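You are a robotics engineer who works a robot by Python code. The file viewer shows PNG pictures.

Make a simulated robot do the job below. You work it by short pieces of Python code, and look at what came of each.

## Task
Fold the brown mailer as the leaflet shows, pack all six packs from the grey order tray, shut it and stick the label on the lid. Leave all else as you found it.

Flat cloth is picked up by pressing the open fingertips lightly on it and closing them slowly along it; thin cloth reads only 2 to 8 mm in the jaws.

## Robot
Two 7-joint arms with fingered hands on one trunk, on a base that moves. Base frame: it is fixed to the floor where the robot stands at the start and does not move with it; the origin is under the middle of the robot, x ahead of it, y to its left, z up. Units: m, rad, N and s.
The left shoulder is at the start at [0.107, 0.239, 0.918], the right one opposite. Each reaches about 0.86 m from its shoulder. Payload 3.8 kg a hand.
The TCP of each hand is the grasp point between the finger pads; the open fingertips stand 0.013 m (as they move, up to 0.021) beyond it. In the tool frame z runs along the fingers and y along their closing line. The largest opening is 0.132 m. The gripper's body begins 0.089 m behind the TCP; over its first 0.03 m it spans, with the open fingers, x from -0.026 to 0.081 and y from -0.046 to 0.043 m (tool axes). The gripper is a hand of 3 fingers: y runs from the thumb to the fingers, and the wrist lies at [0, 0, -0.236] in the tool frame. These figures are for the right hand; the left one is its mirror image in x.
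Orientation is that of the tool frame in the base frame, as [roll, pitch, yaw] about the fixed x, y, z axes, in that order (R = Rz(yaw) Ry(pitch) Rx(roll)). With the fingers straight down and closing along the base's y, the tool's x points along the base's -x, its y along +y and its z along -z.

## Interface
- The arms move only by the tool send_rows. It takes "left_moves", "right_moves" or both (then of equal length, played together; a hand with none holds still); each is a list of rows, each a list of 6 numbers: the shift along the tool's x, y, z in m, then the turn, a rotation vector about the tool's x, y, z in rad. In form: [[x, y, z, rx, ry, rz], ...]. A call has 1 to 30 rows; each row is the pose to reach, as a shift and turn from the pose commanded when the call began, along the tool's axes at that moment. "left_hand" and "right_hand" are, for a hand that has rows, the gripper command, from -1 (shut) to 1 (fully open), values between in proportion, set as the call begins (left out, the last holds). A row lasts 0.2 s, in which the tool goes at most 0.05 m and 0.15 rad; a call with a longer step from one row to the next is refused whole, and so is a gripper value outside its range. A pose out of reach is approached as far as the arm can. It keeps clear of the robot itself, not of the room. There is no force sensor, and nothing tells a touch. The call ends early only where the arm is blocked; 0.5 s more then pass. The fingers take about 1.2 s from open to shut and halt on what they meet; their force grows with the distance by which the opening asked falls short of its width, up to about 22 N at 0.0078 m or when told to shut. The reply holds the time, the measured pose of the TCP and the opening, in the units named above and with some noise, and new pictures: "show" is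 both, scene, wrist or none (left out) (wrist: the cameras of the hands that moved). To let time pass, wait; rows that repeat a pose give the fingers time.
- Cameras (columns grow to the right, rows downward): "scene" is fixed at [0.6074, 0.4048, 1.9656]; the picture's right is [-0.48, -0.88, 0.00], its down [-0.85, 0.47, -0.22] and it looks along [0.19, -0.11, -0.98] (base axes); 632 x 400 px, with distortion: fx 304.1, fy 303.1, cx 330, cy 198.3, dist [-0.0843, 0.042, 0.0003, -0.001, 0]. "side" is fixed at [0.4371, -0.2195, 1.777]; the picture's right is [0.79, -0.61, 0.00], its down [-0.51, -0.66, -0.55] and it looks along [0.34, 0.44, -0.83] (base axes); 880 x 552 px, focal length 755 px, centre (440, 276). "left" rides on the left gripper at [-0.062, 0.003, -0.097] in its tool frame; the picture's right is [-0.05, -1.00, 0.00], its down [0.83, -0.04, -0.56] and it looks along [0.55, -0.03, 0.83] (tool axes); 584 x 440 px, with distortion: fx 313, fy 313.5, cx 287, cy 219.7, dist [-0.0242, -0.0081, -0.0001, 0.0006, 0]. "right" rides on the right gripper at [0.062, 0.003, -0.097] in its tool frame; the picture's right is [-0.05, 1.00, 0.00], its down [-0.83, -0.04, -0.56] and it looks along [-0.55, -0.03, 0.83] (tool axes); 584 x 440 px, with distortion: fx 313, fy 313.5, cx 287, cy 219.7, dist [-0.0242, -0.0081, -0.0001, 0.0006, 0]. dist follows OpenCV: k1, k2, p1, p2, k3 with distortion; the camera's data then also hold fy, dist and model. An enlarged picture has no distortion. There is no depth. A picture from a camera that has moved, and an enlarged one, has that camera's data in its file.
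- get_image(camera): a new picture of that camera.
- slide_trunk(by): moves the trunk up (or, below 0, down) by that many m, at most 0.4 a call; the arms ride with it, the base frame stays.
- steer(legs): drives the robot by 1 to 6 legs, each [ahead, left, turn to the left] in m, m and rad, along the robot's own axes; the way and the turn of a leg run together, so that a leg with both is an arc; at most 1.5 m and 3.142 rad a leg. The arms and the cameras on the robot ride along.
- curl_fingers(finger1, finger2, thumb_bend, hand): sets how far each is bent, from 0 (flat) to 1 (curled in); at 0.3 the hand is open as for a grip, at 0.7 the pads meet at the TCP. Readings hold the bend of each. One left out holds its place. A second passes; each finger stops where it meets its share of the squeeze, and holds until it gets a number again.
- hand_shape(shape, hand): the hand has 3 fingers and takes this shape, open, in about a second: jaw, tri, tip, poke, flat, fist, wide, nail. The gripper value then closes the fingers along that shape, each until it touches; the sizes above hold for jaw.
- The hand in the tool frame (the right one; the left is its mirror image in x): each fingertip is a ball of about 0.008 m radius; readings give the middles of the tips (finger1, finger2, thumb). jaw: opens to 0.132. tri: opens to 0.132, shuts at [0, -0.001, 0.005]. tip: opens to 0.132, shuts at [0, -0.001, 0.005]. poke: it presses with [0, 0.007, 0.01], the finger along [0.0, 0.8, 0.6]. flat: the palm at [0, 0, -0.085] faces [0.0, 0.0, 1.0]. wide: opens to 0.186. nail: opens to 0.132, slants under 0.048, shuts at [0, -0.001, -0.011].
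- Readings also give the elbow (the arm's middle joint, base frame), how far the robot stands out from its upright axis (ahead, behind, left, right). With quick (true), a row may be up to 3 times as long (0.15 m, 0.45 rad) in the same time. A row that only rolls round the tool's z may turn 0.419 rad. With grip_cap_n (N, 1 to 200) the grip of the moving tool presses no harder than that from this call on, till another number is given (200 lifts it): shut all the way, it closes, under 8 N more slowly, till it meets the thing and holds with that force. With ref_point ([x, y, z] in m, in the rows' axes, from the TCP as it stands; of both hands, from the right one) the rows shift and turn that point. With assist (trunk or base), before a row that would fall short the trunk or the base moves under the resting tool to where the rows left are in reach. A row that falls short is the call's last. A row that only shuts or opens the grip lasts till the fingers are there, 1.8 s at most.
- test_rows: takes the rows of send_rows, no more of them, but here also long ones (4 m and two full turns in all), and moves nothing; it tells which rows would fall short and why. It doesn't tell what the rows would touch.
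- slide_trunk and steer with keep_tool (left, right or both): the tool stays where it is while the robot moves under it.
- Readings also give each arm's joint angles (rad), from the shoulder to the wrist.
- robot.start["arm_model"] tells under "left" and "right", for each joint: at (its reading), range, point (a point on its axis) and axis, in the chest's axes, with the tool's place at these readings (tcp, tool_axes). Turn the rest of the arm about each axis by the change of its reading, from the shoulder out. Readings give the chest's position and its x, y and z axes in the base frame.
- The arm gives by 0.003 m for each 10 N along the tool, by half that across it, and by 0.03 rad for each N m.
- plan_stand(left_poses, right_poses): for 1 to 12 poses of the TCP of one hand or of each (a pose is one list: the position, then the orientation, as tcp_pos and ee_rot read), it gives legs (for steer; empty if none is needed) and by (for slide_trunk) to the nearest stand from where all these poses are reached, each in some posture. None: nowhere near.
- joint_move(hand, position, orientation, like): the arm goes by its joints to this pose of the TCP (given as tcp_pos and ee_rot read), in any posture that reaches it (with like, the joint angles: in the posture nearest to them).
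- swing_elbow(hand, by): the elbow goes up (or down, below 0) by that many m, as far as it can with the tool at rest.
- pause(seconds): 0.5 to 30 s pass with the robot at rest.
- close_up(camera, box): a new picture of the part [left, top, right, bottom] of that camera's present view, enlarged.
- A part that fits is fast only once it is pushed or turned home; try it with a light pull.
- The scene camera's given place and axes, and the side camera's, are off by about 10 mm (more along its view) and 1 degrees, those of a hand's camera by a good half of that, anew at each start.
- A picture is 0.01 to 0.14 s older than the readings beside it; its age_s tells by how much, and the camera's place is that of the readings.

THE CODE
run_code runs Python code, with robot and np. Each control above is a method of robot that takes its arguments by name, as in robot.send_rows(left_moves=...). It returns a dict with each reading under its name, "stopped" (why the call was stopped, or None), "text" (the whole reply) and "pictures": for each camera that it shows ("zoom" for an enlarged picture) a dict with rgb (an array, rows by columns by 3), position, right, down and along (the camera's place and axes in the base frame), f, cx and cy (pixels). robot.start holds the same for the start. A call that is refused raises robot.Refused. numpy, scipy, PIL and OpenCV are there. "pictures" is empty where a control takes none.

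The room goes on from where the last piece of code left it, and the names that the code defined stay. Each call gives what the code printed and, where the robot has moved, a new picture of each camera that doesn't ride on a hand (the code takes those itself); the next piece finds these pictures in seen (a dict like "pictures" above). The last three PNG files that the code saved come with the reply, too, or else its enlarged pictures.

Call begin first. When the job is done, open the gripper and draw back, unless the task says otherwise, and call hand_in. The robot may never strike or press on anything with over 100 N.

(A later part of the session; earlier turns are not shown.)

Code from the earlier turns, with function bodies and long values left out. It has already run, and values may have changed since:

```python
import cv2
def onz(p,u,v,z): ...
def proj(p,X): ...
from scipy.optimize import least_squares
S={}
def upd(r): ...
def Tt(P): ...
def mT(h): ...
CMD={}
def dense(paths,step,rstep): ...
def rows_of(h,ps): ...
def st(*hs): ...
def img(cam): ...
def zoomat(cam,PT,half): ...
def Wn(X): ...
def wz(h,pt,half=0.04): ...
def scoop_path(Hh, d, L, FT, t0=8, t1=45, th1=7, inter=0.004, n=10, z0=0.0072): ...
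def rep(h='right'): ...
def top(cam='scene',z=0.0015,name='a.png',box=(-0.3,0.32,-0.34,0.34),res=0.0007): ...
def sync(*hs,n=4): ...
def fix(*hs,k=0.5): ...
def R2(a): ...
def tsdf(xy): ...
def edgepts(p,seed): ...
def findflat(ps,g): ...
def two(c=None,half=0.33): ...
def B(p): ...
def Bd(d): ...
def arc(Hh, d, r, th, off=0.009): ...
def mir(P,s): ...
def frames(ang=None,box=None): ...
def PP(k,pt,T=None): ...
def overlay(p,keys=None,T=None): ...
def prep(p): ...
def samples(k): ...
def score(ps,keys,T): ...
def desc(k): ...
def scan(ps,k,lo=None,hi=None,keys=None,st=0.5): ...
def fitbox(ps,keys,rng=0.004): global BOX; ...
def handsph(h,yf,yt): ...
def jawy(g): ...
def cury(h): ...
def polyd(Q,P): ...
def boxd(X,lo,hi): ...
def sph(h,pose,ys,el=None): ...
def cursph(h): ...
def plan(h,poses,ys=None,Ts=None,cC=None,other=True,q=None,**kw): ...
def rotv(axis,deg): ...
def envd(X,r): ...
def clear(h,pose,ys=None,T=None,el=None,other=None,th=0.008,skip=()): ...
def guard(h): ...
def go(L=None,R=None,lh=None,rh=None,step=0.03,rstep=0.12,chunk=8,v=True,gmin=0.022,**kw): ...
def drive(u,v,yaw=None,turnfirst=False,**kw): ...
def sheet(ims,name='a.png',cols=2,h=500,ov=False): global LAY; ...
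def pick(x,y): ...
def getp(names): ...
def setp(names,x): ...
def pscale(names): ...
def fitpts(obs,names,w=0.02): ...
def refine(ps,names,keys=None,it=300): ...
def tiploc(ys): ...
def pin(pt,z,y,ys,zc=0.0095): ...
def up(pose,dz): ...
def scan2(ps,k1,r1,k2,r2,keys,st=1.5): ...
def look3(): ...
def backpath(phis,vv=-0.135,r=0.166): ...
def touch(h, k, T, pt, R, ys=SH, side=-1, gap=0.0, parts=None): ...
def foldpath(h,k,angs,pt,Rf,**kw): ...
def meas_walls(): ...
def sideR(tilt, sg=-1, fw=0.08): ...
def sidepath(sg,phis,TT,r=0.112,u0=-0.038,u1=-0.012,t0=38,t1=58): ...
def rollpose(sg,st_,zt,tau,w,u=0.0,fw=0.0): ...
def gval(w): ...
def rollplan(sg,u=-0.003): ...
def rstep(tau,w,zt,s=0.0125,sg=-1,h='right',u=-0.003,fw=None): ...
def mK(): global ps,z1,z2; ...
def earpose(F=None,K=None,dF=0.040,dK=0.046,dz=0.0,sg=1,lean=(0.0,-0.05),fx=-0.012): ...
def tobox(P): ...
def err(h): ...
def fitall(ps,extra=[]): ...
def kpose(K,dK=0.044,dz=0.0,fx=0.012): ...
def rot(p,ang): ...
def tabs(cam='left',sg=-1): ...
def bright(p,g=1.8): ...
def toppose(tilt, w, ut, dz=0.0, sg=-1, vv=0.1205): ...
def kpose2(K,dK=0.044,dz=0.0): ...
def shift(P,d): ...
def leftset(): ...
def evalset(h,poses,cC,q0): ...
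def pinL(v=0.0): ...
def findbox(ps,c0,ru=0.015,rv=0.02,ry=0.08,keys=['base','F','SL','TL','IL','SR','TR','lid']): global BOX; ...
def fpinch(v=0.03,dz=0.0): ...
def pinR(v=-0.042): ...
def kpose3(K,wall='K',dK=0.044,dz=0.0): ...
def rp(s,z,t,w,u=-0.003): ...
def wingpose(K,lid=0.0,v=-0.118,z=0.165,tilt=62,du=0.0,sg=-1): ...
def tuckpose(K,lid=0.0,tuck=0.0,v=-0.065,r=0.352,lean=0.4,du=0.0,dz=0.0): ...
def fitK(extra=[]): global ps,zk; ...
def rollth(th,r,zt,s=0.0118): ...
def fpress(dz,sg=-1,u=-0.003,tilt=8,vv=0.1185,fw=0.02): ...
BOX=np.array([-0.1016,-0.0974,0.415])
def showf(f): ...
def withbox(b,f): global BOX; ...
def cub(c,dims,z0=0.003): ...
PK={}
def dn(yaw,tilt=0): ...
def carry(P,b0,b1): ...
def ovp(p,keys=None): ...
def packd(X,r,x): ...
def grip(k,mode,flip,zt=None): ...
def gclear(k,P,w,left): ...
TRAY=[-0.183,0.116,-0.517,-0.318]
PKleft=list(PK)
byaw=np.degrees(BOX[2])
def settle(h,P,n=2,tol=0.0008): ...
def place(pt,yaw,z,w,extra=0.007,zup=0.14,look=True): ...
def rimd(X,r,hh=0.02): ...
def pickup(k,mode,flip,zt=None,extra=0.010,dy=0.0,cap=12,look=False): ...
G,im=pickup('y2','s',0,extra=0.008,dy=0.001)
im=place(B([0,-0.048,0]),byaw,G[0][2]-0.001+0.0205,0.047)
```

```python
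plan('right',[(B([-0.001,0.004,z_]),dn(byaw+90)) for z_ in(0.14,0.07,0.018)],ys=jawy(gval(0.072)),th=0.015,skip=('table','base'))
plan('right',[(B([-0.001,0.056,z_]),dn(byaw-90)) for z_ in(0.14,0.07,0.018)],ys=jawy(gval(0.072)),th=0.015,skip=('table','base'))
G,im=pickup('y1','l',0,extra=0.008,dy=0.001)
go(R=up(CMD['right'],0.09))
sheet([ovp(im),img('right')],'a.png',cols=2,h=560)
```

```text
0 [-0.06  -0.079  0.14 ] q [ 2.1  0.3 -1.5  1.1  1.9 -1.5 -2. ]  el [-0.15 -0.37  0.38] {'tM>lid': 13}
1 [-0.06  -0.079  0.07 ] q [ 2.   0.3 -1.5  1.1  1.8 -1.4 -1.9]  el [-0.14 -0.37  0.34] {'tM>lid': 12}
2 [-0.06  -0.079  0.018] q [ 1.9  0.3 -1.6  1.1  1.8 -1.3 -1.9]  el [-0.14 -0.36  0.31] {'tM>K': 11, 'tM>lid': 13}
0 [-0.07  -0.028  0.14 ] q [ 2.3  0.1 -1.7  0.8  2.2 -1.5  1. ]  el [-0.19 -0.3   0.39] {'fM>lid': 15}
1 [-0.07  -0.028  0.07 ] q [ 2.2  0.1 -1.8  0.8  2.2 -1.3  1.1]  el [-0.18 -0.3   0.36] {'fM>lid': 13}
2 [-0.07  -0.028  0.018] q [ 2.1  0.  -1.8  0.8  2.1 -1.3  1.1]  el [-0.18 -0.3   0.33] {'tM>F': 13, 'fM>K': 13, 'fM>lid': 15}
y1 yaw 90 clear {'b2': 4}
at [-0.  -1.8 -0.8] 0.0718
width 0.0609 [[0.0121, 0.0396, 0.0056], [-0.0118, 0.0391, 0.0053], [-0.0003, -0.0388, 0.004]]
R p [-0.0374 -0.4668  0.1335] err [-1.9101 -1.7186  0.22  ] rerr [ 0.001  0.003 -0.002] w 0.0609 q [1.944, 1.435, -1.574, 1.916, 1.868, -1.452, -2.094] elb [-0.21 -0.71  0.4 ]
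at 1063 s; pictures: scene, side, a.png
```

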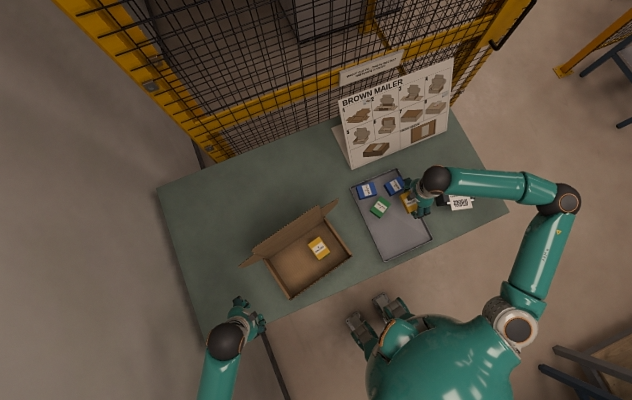

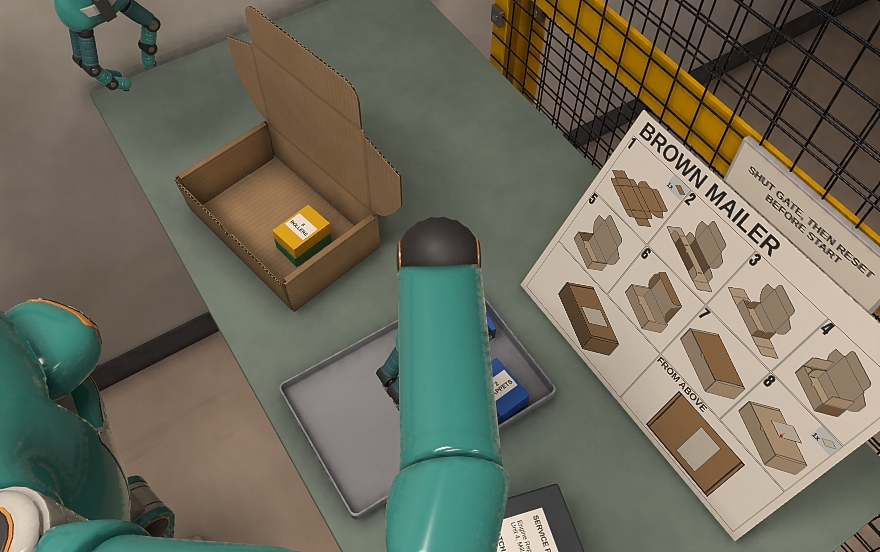

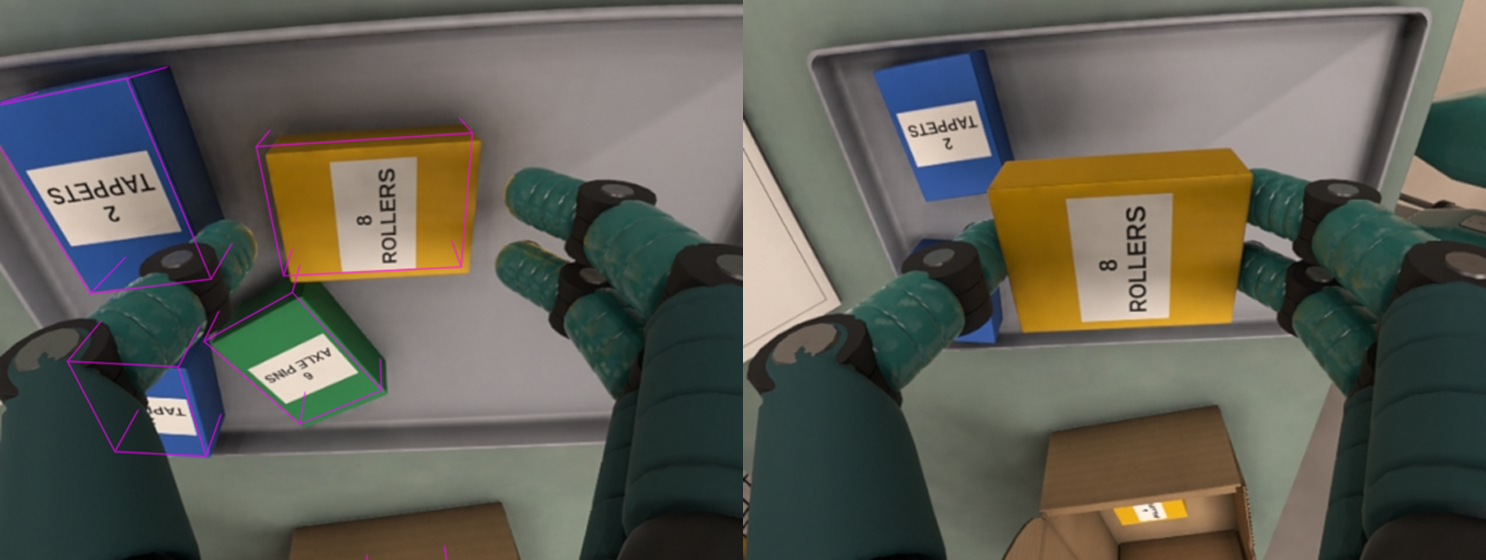

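```python
def inhand(k,G,im=None):
    # fit held pack's top face from colour mask; returns (x,y,yaw) in tool frame
    im=im or img('right'); hsv=cv2.cvtColor(im['rgb'],cv2.COLOR_RGB2HSV)
    lo,hi={'y':((14,150,70),(32,255,255)),'g':((55,110,40),(78,255,255)),'b':((102,130,40),(125,255,255))}[k[0]]
    m=cv2.inRange(hsv,lo,hi); return m
p_,R_=mT('right'); zt=p_[2]-(G[0][2]-0.023)
Q=np.array([R_.T@(Tt(onz(*pick(*px),0.882+zt))-p_) for px in((988,193),(1252,170),(1234,323),(1021,331))]); print(np.round(Q*1000,1),Q.mean(0))
off=Q.mean(0)
tgt=B([-0.001,0.004,0]); Rp=dn(byaw+90); hp=tgt-Rp@[off[0],off[1],0]
PKleft.remove('y1')
im=place(hp,byaw+90,G[0][2]-0.001,0.065)
PK['y1'][:3]=np.r_[tgt[:2],BOX[2]]; PK['y1'][6]=0.002
sheet([im,ovp(img('right')),ovp(zoomat('left',B([0,-0.02,0.03]),0.08))],'a.png',cols=3,h=460)
```

```text
[[ 18.2 -32.5  -5.1]
 [ 20.1  31.5  -4.9]
 [-27.3  32.7  -4.9]
 [-26.7 -32.5  -5.1]] [-0.0039 -0.0002 -0.005 ]
above [ 1.2 -1.5  0. ]
down [ 0.5 -0.3 -1.1]
at 1075 s; pictures: scene, side, a.png
```

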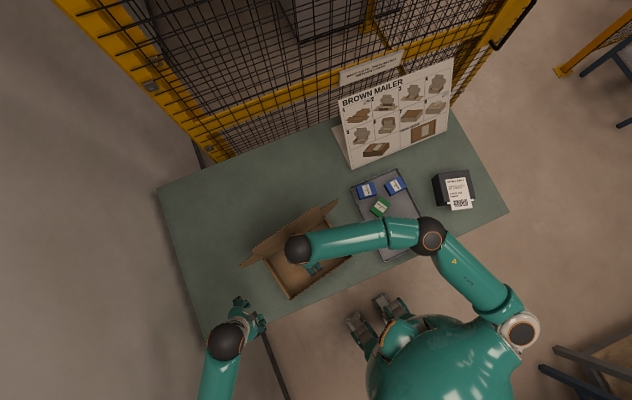

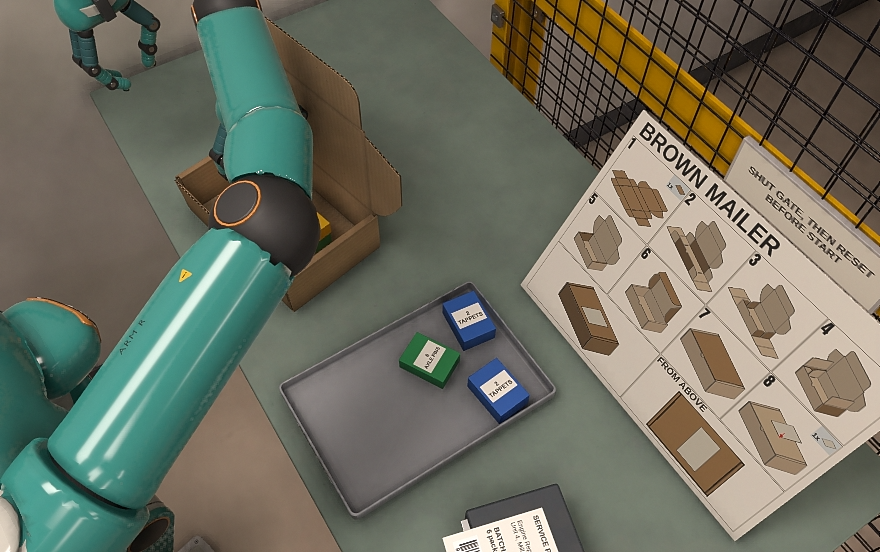

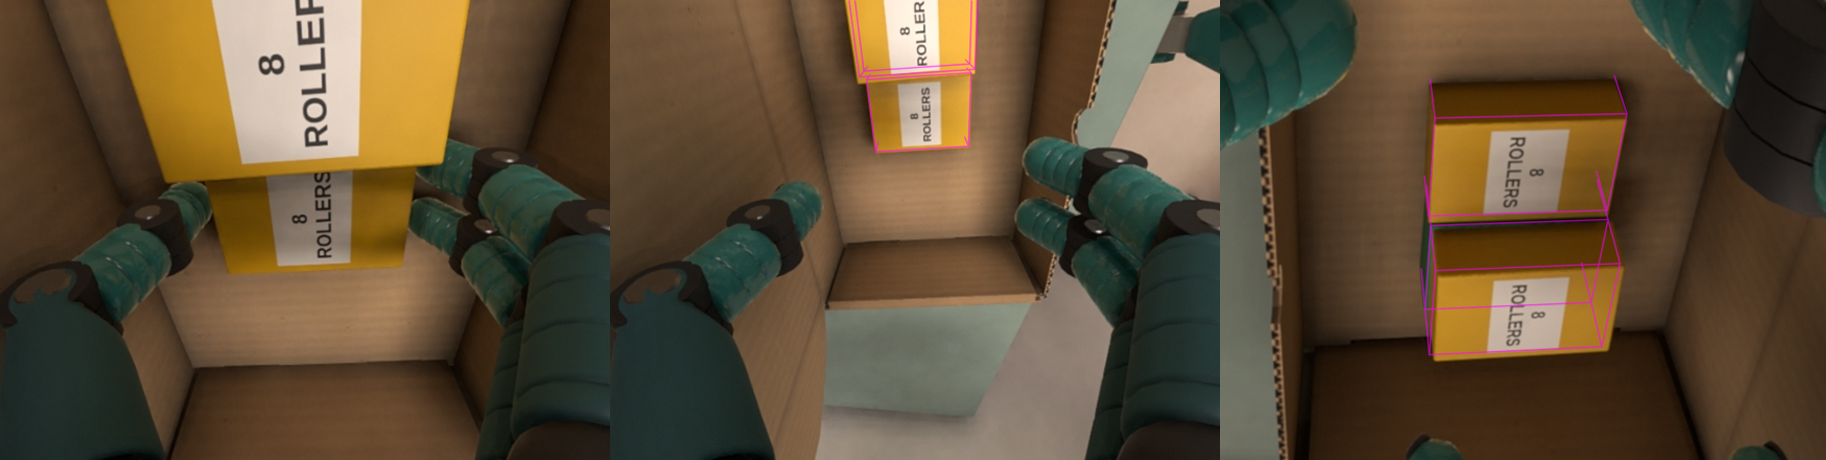

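```python
G,im=pickup('b2','s',0,extra=0.010)
go(R=up(CMD['right'],0.03),v=False); im2=img('right')
tp=np.array([-0.09,-0.42,0])
im3=place(tp,-60,G[0][2],0.047,extra=0.012,zup=0.075)
PK['b2'][:3]=[tp[0],tp[1],np.radians(-60)]
sheet([ovp(im),im2,im3,ovp(img('right'))],'a.png',cols=2,h=500)
```

```text
b2 yaw -86 clear {'rim': 11}
NOTE None ['right hand out of reach, approached as far as the arm can: row 3 (row 3: joint 7 at its end (1 is at the shoulder); short by 0.0 m and 0.052 rad)']
NOTE None ['right hand out of reach, approached as far as the arm can: row 1 (row 1: joint 7 at its end (1 is at the shoulder); short by 0.001 m and 0.122 rad)']
NOTE None ['right hand out of reach, approached as far as the arm can: row 1 (row 1: joint 7 at its end (1 is at the shoulder); short by 0.001 m and 0.122 rad)']
at [-1.4 -2.4 15.9] 0.0577
width 0.0499 [[0.0119, 0.0403, 0.0028], [-0.0119, 0.0276, 0.0048], [0.0005, -0.0347, 0.0036]]
NOTE None ['right hand out of reach, approached as far as the arm can: row 1 (row 1: joint 7 at its end (1 is at the shoulder); short by 0.006 m and 0.105 rad)']
NOTE None ['right hand out of reach, approached as far as the arm can: row 1 (row 1: joint 7 at its end (1 is at the shoulder); short by 0.025 m and 0.0 rad)']
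NOTE None ['right hand out of reach, approached as far as the arm can: row 1 (row 1: joint 7 at its end (1 is at the shoulder); short by 0.027 m and 0.0 rad)']
NOTE None ['right hand out of reach, approached as far as the arm can: row 1 (row 1: joint 7 at its end (1 is at the shoulder); short by 0.026 m and 0.0 rad)']
above [138.2 -62.    1.1]
down [137.2 -61.8   3.4]
NOTE None ['right hand out of reach, approached as far as the arm can: row 3 (row 3: joint 4, 6 at its end (1 is at the shoulder); short by 0.013 m and 0.0 rad)']
at 1100 s; pictures: scene, side, a.png
```

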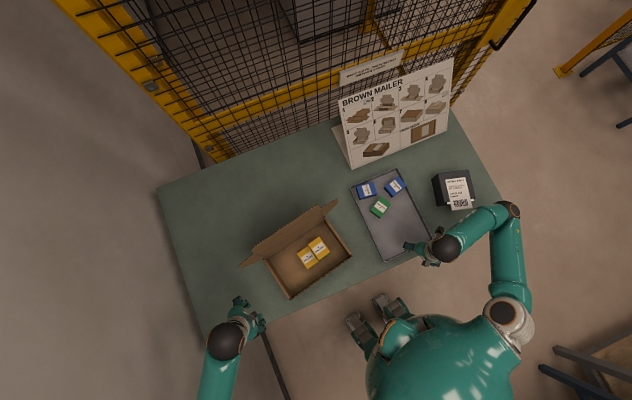

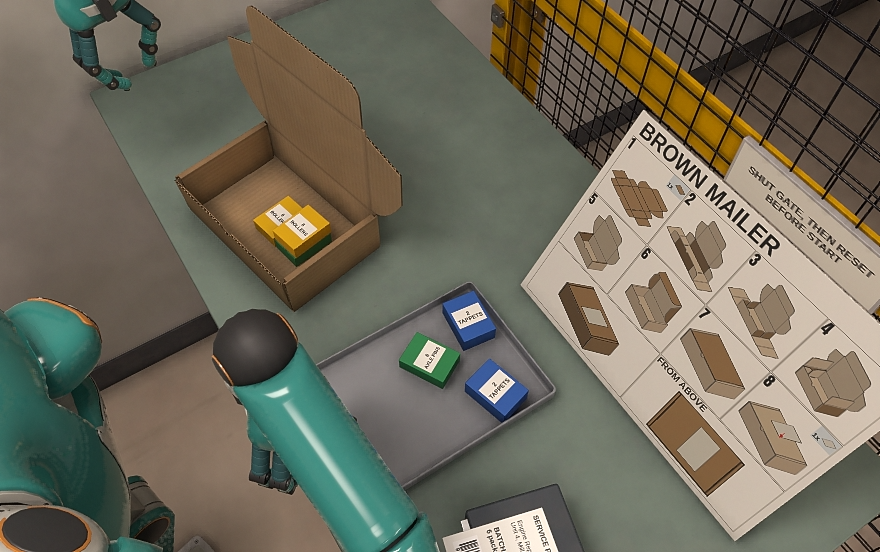

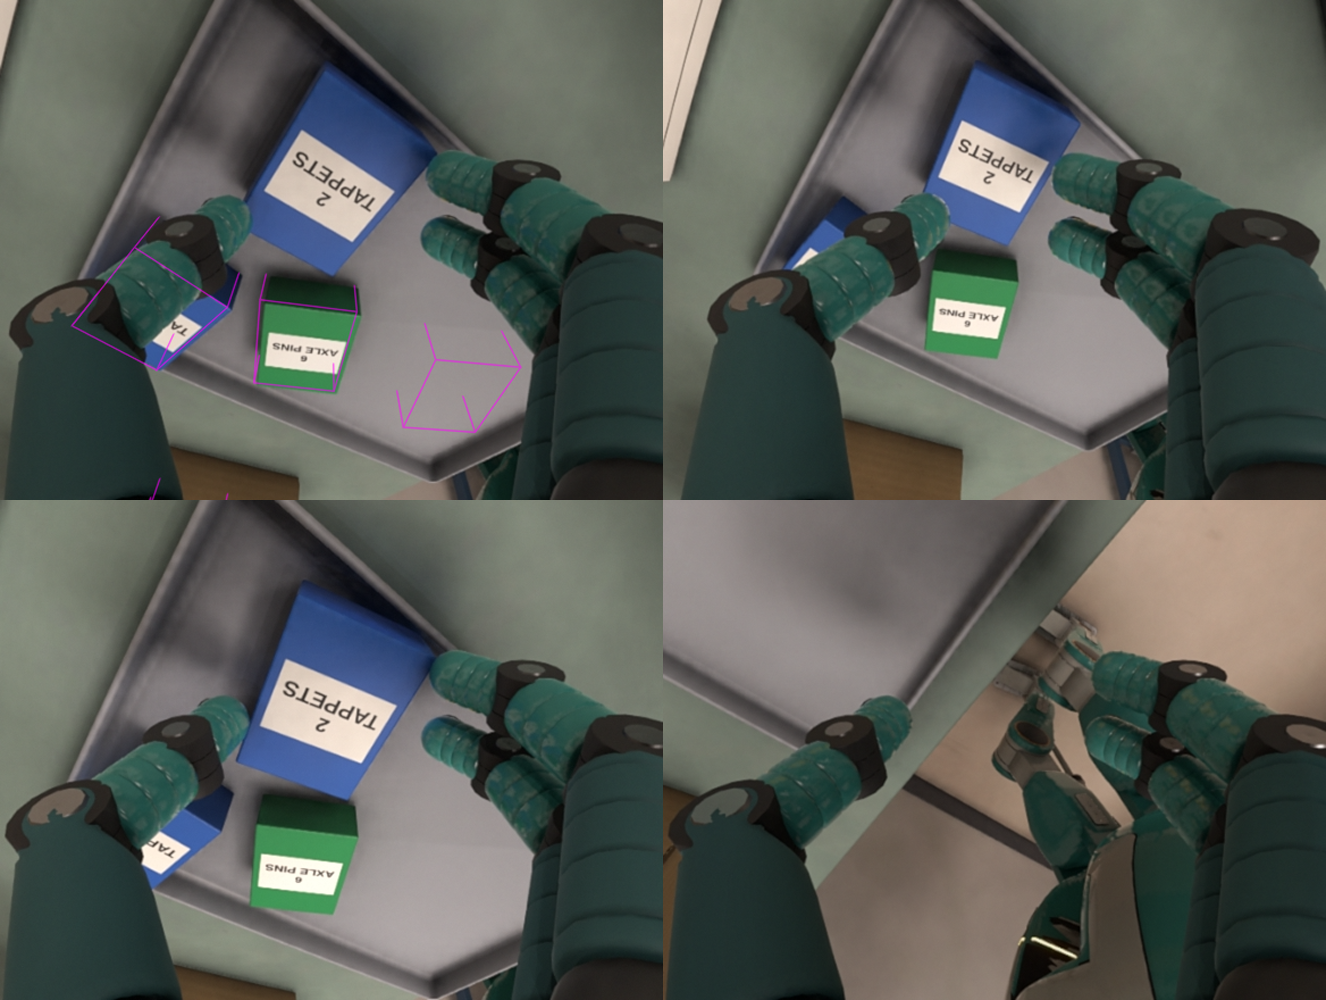

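```python
_go0=go
def go(L=None,R=None,lh=None,rh=None,step=0.03,rstep=0.12,chunk=8,v=True,gmin=0.022,**kw):
    paths={}
    if L is not None: paths['left']=L if isinstance(L,list) else [L]
    if R is not None: paths['right']=R if isinstance(R,list) else [R]
    D=dense(paths,step,rstep); n=len(next(iter(D.values())))
    for i in range(0,n,chunk):
        a=dict(kw)
        for h in D: a[h+'_moves']=rows_of(h,D[h][i:i+chunk])
        if i==0:
            if lh is not None: a['left_hand']=lh
            if rh is not None: a['right_hand']=rh
        r=upd(robot.send_rows(**a))
        for h in D: CMD[h]=D[h][i:i+chunk][-1]
        extra=[l for l in r['text'].split('\n') if l and not l.startswith(('t:','left_','right_','trunk travel','robot x','stands out','chest ')) and 'joints allow a turn' not in l]
        if r['stopped'] or extra:
            print('NOTE',r['stopped'],extra)
            if r['stopped'] or any('reach' in l or 'short' in l for l in extra):
                st(); sync(*D,n=1); raise RuntimeError('stopped or short')
        for h in D:
            k,dd=guard(h)
            if dd<gmin: st(); raise RuntimeError('guard %s %s %.3f at row %d/%d'%(h,k,dd,i+chunk,n))
            if np.linalg.norm(mT(h)[0]-CMD[h][0])>0.012: st(); raise RuntimeError('off target')
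    if v: st(*D)
    return r
sync('right',n=2); st('right'); print(mT('right')[1])
PK['b2'][:3]=[0.0489,-0.4755,1.644]
z1=zoomat('scene',[-0.02,-0.41,0.02],0.18)
im=ovp(z1)
u0,u1,v0,v1=TRAY; uv=proj(z1,Wn(np.array([[u0,v0,.02],[u1,v0,.02],[u1,v1,.02],[u0,v1,.02]]))); cv2.polylines(im,[uv.astype(np.int32)],True,(0,255,255),1)
sheet([im,ovp(zoomat('side',[0.03,-0.42,0.02],0.1))],'a.png',cols=2,h=560)
```

```text
R p [-0.2019 -0.4266  0.0747] err [0.0498 0.0043 0.05  ] rerr [-0. -0. -0.] w 0.0584 q [0.965, 1.051, -0.442, 2.508, 1.6, -2.009, -2.175] elb [-0.2  -0.7   0.18]
[[ 0.6607 -0.7506 -0.0032]
 [-0.7506 -0.6607  0.0012]
 [-0.003   0.0016 -1.    ]]
at 1101 s; pictures: scene, side, a.png
```

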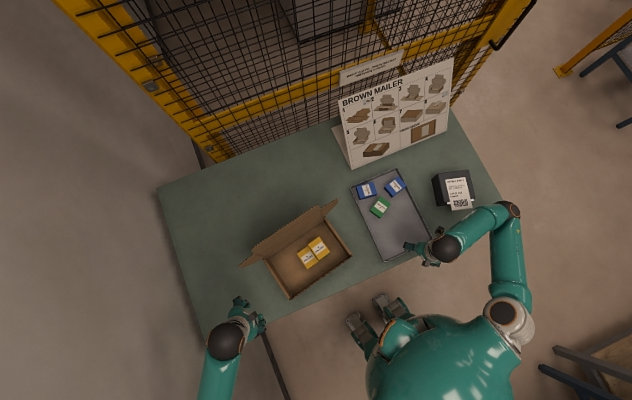

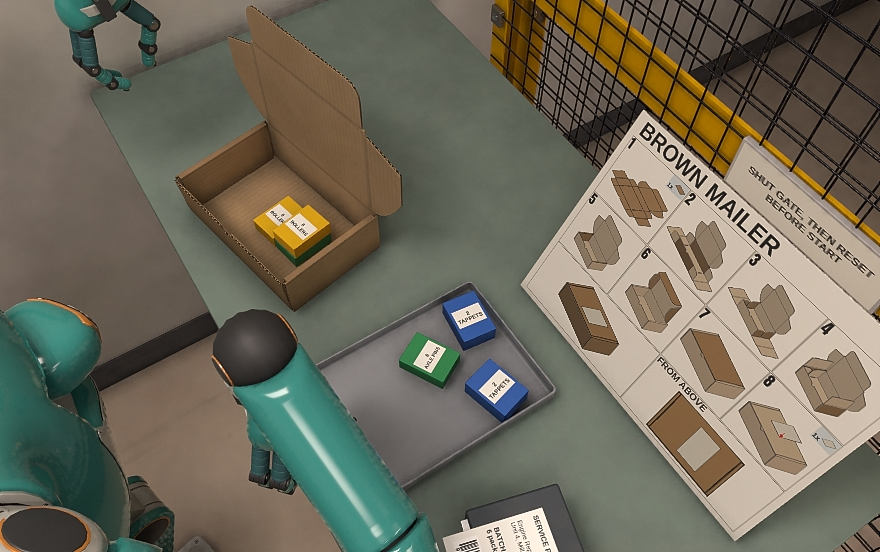

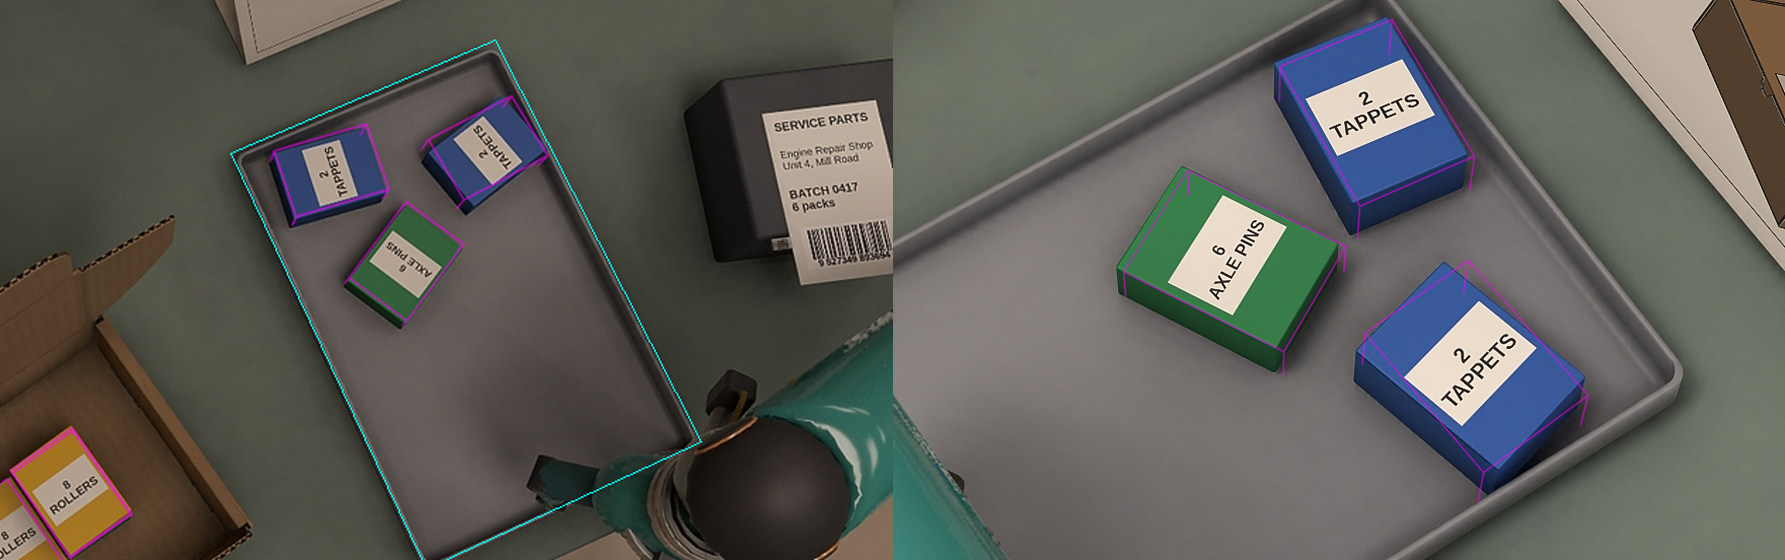

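```python
def curyaw(h='right'):
    y=CMD[h][1][:,1]; return np.degrees(np.arctan2(-y[0],y[1]))
def yawpath(p1,y1,h='right',n=None):
    p0=CMD[h][0]; y0=curyaw(h); n=n or max(1,int(np.ceil(abs(y1-y0)/45)))
    return [(p0+(np.array(p1)-p0)*s,dn(y0+(y1-y0)*s)) for s in np.linspace(0,1,n+1)[1:]]
print(curyaw())
go(R=(np.array([-0.14,-0.42,0.085]),dn(110)))
r=upd(robot.swing_elbow(hand='right',by=0.2)); sync('right',n=1); st('right')
go(R=yawpath([-0.02,-0.43,0.13],0))
upd(robot.pause(seconds=0.5)); p1=img('right')
sheet([ovp(p1)],'a.png',cols=1,h=880)
```

```text
131.35615695020073
R p [-0.1405 -0.4194  0.0869] err [-0.4901  0.6066  1.9   ] rerr [-0.001 -0.001 -0.006] w 0.0584 q [1.187, 1.19, -0.686, 2.293, 1.614, -1.819, -1.972] elb [-0.19 -0.7   0.25]
R p [-0.1405 -0.4182  0.0859] err [0. 0. 0.] rerr [-0.  0.  0.] w 0.0584 q [2.278, 1.368, -2.014, 2.314, 1.819, -1.131, -2.073] elb [-0.21 -0.68  0.44]
R p [-0.0194 -0.4296  0.1302] err [0.5558 0.3856 0.2   ] rerr [-0.003 -0.004  0.006] w 0.0584 q [2.306, 1.225, -2.117, 1.813, 2.054, -1.182, -0.604] elb [-0.2  -0.65  0.47]
at 1110 s; pictures: scene, side, a.png
```

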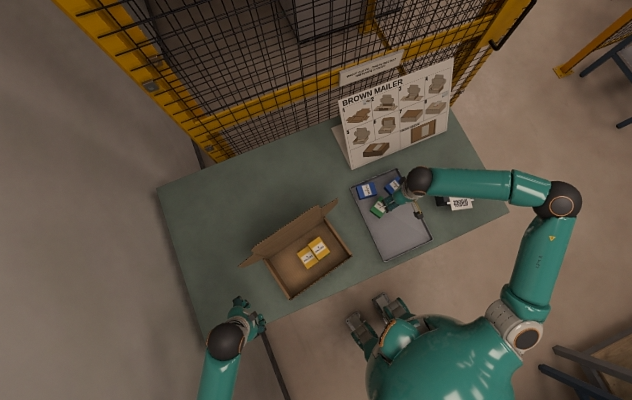

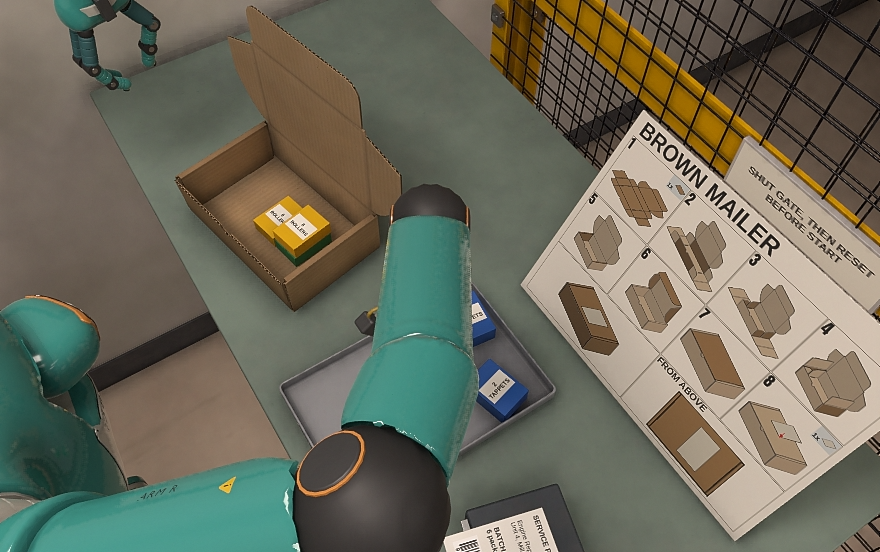

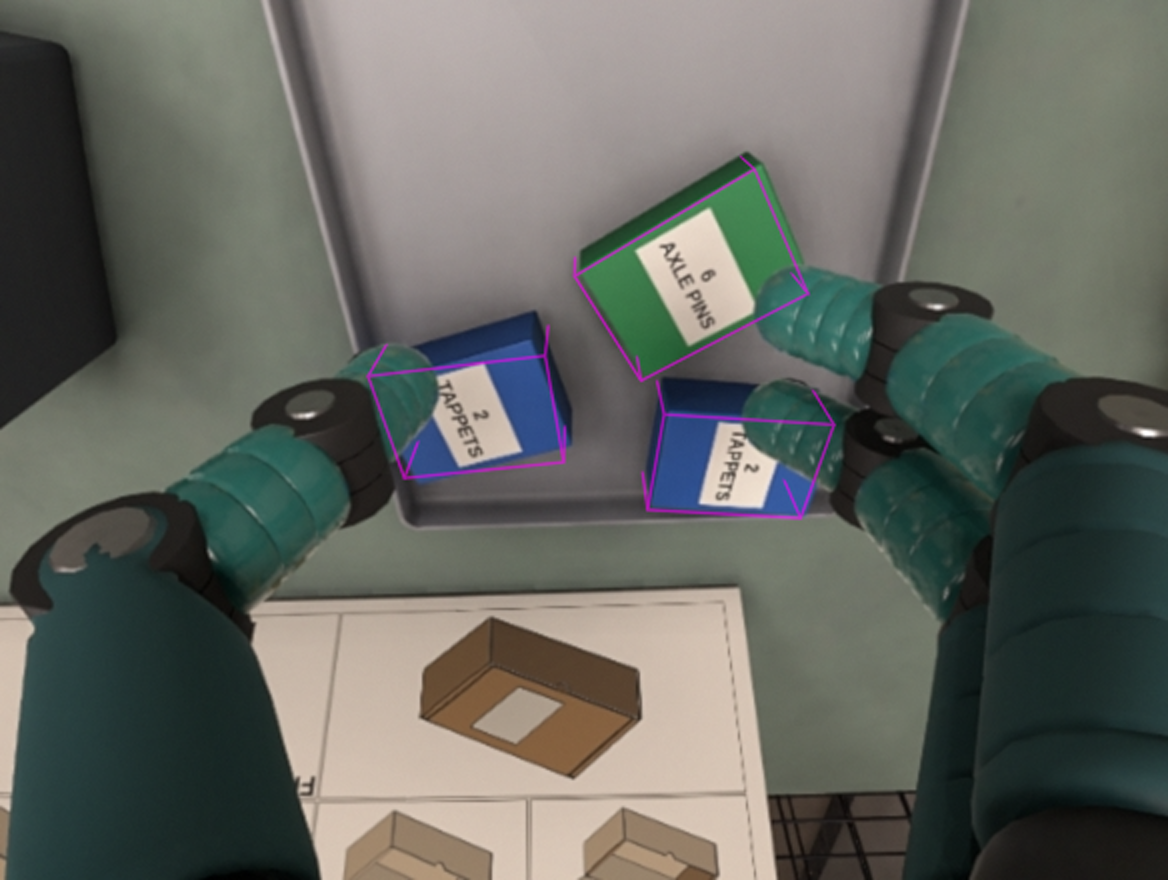

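```python
HSV={'y':((14,150,50),(32,255,255)),'g':((52,100,15),(76,255,255)),'b':((102,110,20),(128,255,255))}
def fitpack(k,ims,x=None,freeH=False):
    x=PK[k].copy() if x is None else x; data=[]
    for im in ims:
        m=cv2.inRange(cv2.cvtColor(cv2.GaussianBlur(im['rgb'],(3,3),0),cv2.COLOR_RGB2HSV),*HSV[k[0]])
        m=cv2.morphologyEx(m,cv2.MORPH_OPEN,np.ones((3,3),np.uint8))
        hull=cv2.convexHull(proj(im,Wn(cub(x[:3],x[3:6]+[0.012,0.012,0.002],x[6]))).astype(np.float32)).astype(np.int32)
        roi=np.zeros_like(m); cv2.fillConvexPoly(roi,hull,255); m&=roi
        pts=cv2.findNonZero(m); h_=cv2.convexHull(pts); mm=np.zeros_like(m); cv2.fillConvexPoly(mm,h_,255)
        c=max(cv2.findContours(mm,cv2.RETR_EXTERNAL,cv2.CHAIN_APPROX_NONE)[0],key=len)[:,0].astype(float)[::3]
        data.append((im,c))
    def f(y):
        r=[]
        for im,c in data:
            Hh=cv2.convexHull(proj(im,Wn(cub(y[:3],[x[3],x[4],y[3] if freeH else x[5]],x[6]))).astype(np.float32))[:,0].astype(float)
            d=np.roll(Hh,-1,0)-Hh; n=np.c_[d[:,1],-d[:,0]]/np.linalg.norm(d,axis=1)[:,None]
            if ((Hh.mean(0)-Hh)*n).sum(1).mean()>0: n=-n
            r.append((((c[:,None]-Hh[None])*n[None]).sum(2)).max(1)+0.5)
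        return np.concatenate(r)
    y0=np.r_[x[:3],x[5]] if freeH else x[:3]
    s=least_squares(f,y0,x_scale=[.001,.001,.02,.001][:len(y0)],diff_step=None,jac=lambda y:np.stack([(f(y+np.eye(len(y))[i]*h_)-f(y-np.eye(len(y))[i]*h_))/(2*h_) for i,h_ in enumerate([2e-4,2e-4,5e-3,2e-4][:len(y)])],1),loss='cauchy',f_scale=1.5)
    print(k,np.round(s.x,4),round(np.degrees(s.x[2]),1),'med',np.median(abs(s.fun)).round(2),'d',np.round((s.x[:2]-x[:2])*1000,1))
    x[:3]=s.x[:3]
    if freeH: x[5]=s.x[3]
    PK[k]=x; return x
PK['b2'][:3]=[0.046,-0.4745,np.radians(105)]
go(R=yawpath([0.046,-0.4745,0.075],-75),rh=gval(0.06)); upd(robot.pause(seconds=0.5)); p2=img('right')
fitpack('b2',[p2])
sheet([ovp(p2)],'a.png',cols=1,h=660)
```

```text
R p [ 0.0471 -0.4729  0.0749] err [ 1.0683  1.6012 -0.1   ] rerr [ 0.002 -0.007  0.001] w 0.06 q [2.115, 1.175, -2.115, 1.55, 2.053, -1.126, 0.483] elb [-0.17 -0.64  0.42]
b2 [ 0.0491 -0.4792  1.8091] 103.7 med 0.86 d [ 3.1 -4.7]
at 1114 s; pictures: scene, side, a.png
```

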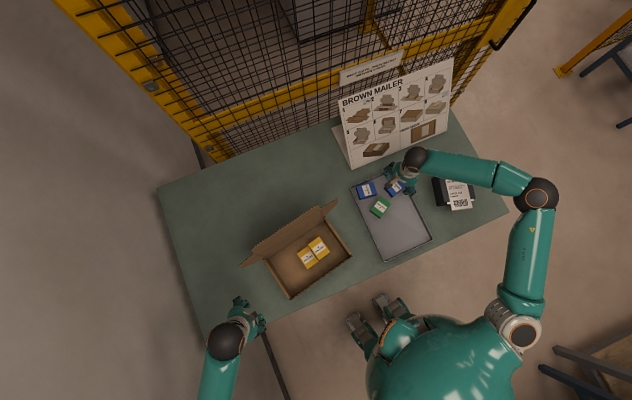

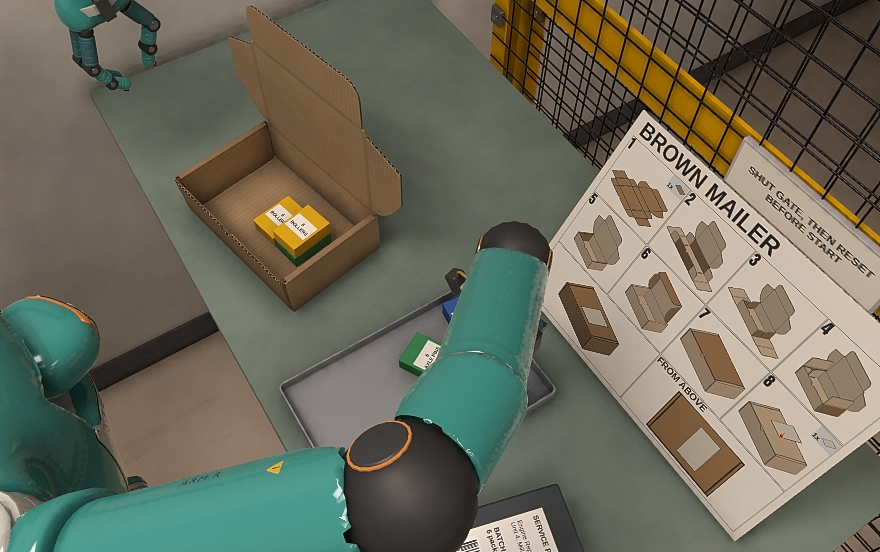

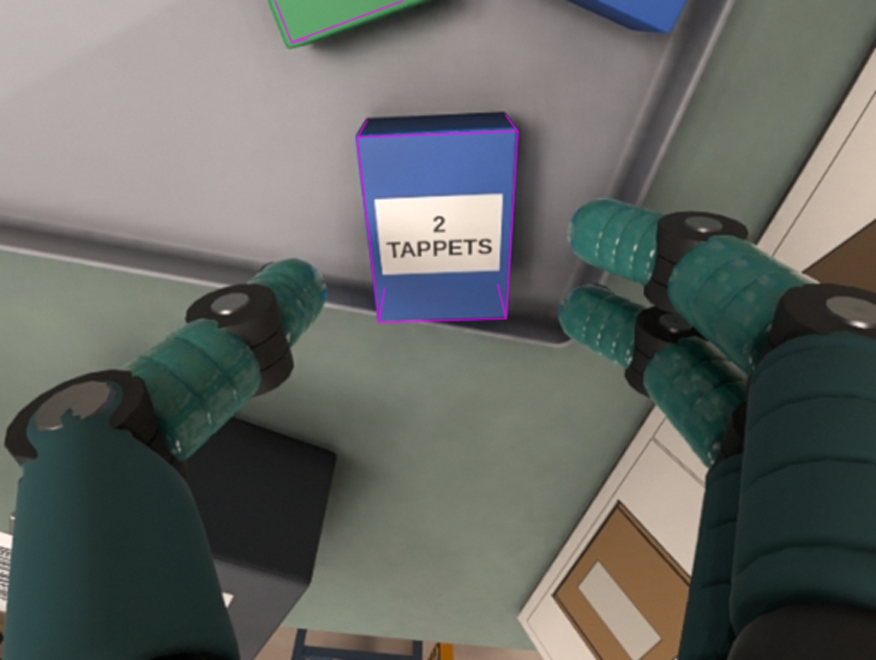

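```python
def pickup(k,mode,flip,zt=None,extra=0.010,dy=0.0,cap=12,zup=0.14,refit=True):
    P,yaw,w=grip(k,mode,flip,zt)
    c=CMD['right']
    if np.linalg.norm(c[0][:2]-P[0][:2])>0.03 or abs(curyaw()-yaw)>10:
        if c[0][2]<zup-0.005: go(R=up(c,zup-c[0][2]),v=False)
        go(R=yawpath([P[0][0],P[0][1],zup],yaw),rh=gval(w+extra),v=False,grip_cap_n=200)
    go(R=up(P,0.075-P[0][2]),rh=gval(w+extra),v=False,grip_cap_n=200); upd(robot.pause(seconds=0.5)); im=img('right')
    if refit:
        old=PK[k].copy(); fitpack(k,[im])
        if np.linalg.norm(PK[k][:2]-old[:2])>0.008 or abs(PK[k][2]-old[2])>0.12: sheet([ovp(im)]); raise RuntimeError('fit moved')
    P,yaw,w=grip(k,mode,flip,zt); P=up(P,P[1][:,1]*dy); print(k,'yaw',round(yaw),'clear',gclear(k,P,w+extra,PKleft))
    go(R=up(P,0.028),v=False); settle('right',up(P,0.028))
    go(R=up(CMD['right'],-0.028),step=0.008,v=False); e=(mT('right')[0]-P[0])*1000; print('at',np.round(e,1),S['right_width'])
    if e[2]>3.5: go(R=up(CMD['right'],0.03)); raise RuntimeError('blocked on the way down')
    go(R=[CMD['right']]*3,rh=gval(w-0.014),grip_cap_n=cap,v=False); upd(robot.pause(seconds=0.7)); G=mT('right'); print('width',S['right_width'],np.round(S['right_fingertips'],4).tolist())
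    if not (w-0.007<S['right_width']<w+0.002): raise RuntimeError('bad width')
    off=G[1].T@(np.r_[PK[k][:2],G[0][2]]-G[0]); off[1]=0
    go(R=up(CMD['right'],0.025),step=0.007,v=False)
    return G,im,off
def place(pt,yaw,z,w,extra=0.007,zup=0.14,off=np.zeros(3)):
    R_=dn(yaw); pt=np.array(pt)-R_@off; P=(np.array([pt[0],pt[1],z]),R_)
    c=CMD['right']; go(R=up(c,zup-c[0][2]),v=False)
    go(R=yawpath([c[0][0]*0.5+min(pt[0],c[0][0])*0.5,c[0][1],zup],yaw)+[up(P,zup-z)],v=False)
    if not S['right_width']>w-0.008: raise RuntimeError('lost')
    go(R=up(P,0.012),step=0.02,v=False); print('above',settle('right',up(P,0.012)))
    go(R=up(CMD['right'],-0.012),step=0.004,v=False); print('down',np.round((mT('right')[0]-P[0])*1000,1))
    go(R=[CMD['right']]*2,rh=gval(w+extra),v=False); upd(robot.pause(seconds=0.6))
    im=img('right')
    go(R=up(CMD['right'],0.02),step=0.007,v=False); go(R=up(P,zup-z),step=0.025,v=False)
    return im
G,im,off=pickup('b2','s',0,extra=0.012)
tp=np.array([-0.09,-0.42,0])
im3=place(tp,-10,G[0][2],0.047,extra=0.012,zup=0.08)
PK['b2'][:3]=[tp[0],tp[1],np.radians(-10)]
sheet([im3,ovp(img('right'))],'a.png',cols=2,h=500)
```

```text
b2 [ 0.0489 -0.4786  1.8083] 103.6 med 0.65 d [-0.2  0.6]
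b2 yaw -76 clear {'rim': 10}
at [ 0.1 -1.5 -1. ] 0.0593
width 0.0431 [[0.0121, 0.0295, 0.005], [-0.0119, 0.0293, 0.005], [-0.0004, -0.0298, 0.0036]]
above [1.4 0.4 0.2]
down [-1.   1.7  0.3]
at 1134 s; pictures: scene, side, a.png
```

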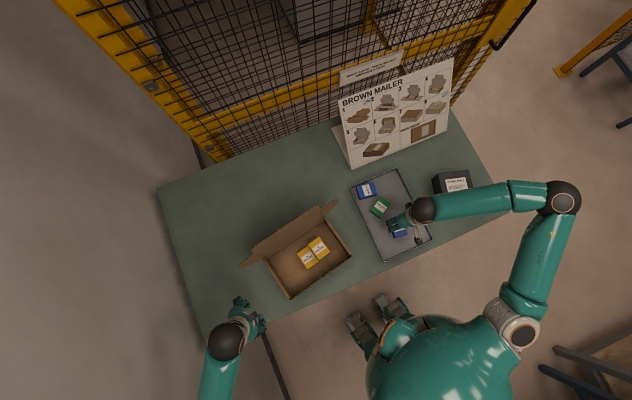

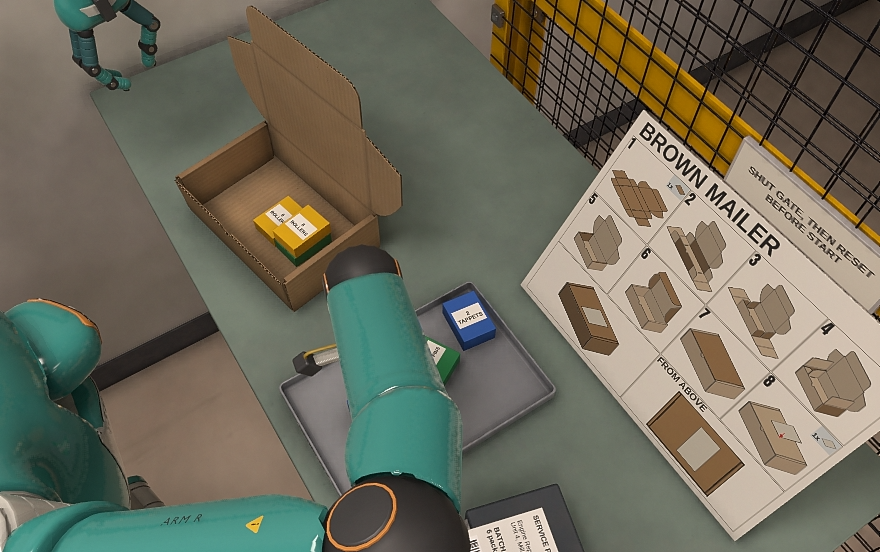

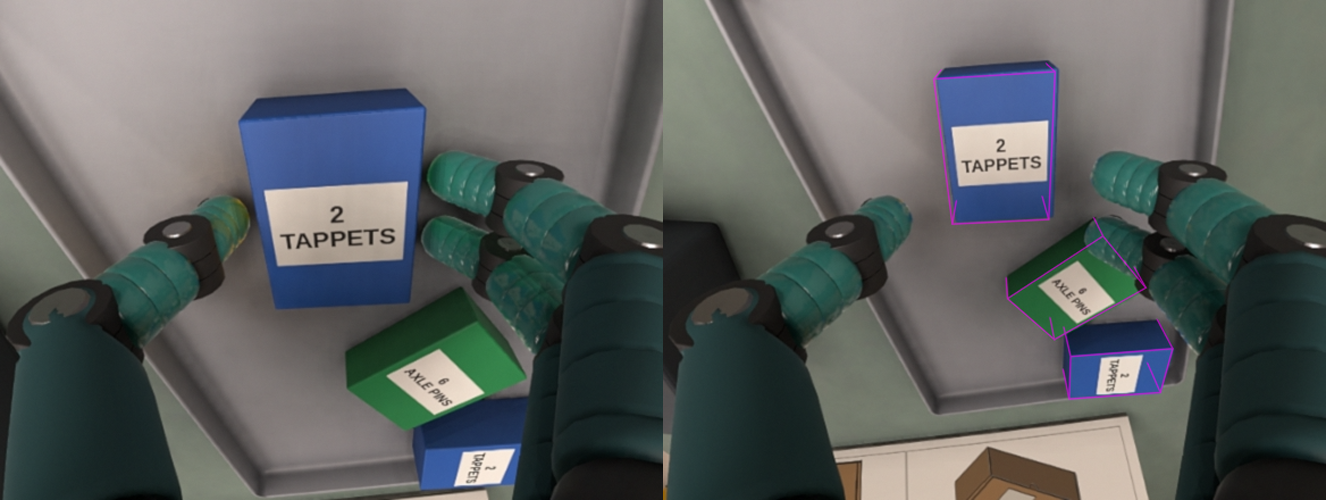

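```python
plan('right',[(B([-0.001,0.056,z_]),dn(byaw+90)) for z_ in(0.14,0.07,0.02)],ys=jawy(gval(0.072)),th=0.03,skip=('table','base'))
G,im,off=pickup('b2','l',0,extra=0.010,zup=0.08); print(off)
PKleft.remove('b2'); tgt=B([-0.001,0.056,0])
im3=place(tgt,byaw+90,G[0][2]-0.001,0.065,off=off)
PK['b2'][:3]=np.r_[tgt[:2],BOX[2]]; PK['b2'][6]=0.002
sheet([im3,ovp(img('right')),ovp(zoomat('left',B([0,0.0,0.03]),0.1))],'a.png',cols=3,h=460)
```

```text
0 [-0.07  -0.028  0.14 ] q [ 2.2  0.1 -1.6  0.8  2.1 -1.5 -2.1]  el [-0.19 -0.3   0.38] {'ttip>lid': 26, 'tM>lid': 13, 'tP>lid': 18, 'tD>lid': 23}
1 [-0.07  -0.028  0.07 ] q [ 2.1  0.1 -1.6  0.8  2.  -1.4 -2.1]  el [-0.18 -0.3   0.34] {'ftip>F': 28, 'fM>F': 23, 'fD>F': 21, 'ttip>K': 25, 'tM>K': 25, 'tD>K': 23, 'ttip>lid': 26, 'tM>lid': 12, 'tP>lid': 17, 'tD>lid': 22}
2 [-0.07  -0.028  0.02 ] q [ 2.   0.  -1.7  0.8  2.  -1.3 -2. ]  el [-0.18 -0.3   0.32] {'ftip>F': 25, 'fM>F': 15, 'fD>F': 16, 'fP>F': 20, 'ttip>K': 25, 'tM>K': 11, 'tP>K': 16, 'tD>K': 22, 'tM>lid': 12, 'tP>lid': 16}
b2 [-0.0927 -0.4191 -0.1608] -9.2 med 0.32 d [-2.7  0.9]
b2 yaw 81 clear {}
at [-1.3  1.3  1.1] 0.0734
width 0.0608 [[0.0118, 0.0388, 0.0053], [-0.0122, 0.0391, 0.0056], [0.0001, -0.0391, 0.0033]]
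[-0.0012  0.      0.    ]
above [ 0.4 -0.5 -0.5]
down [-1.2 -0.4 -0.7]
at 1159 s; pictures: scene, side, a.png
```

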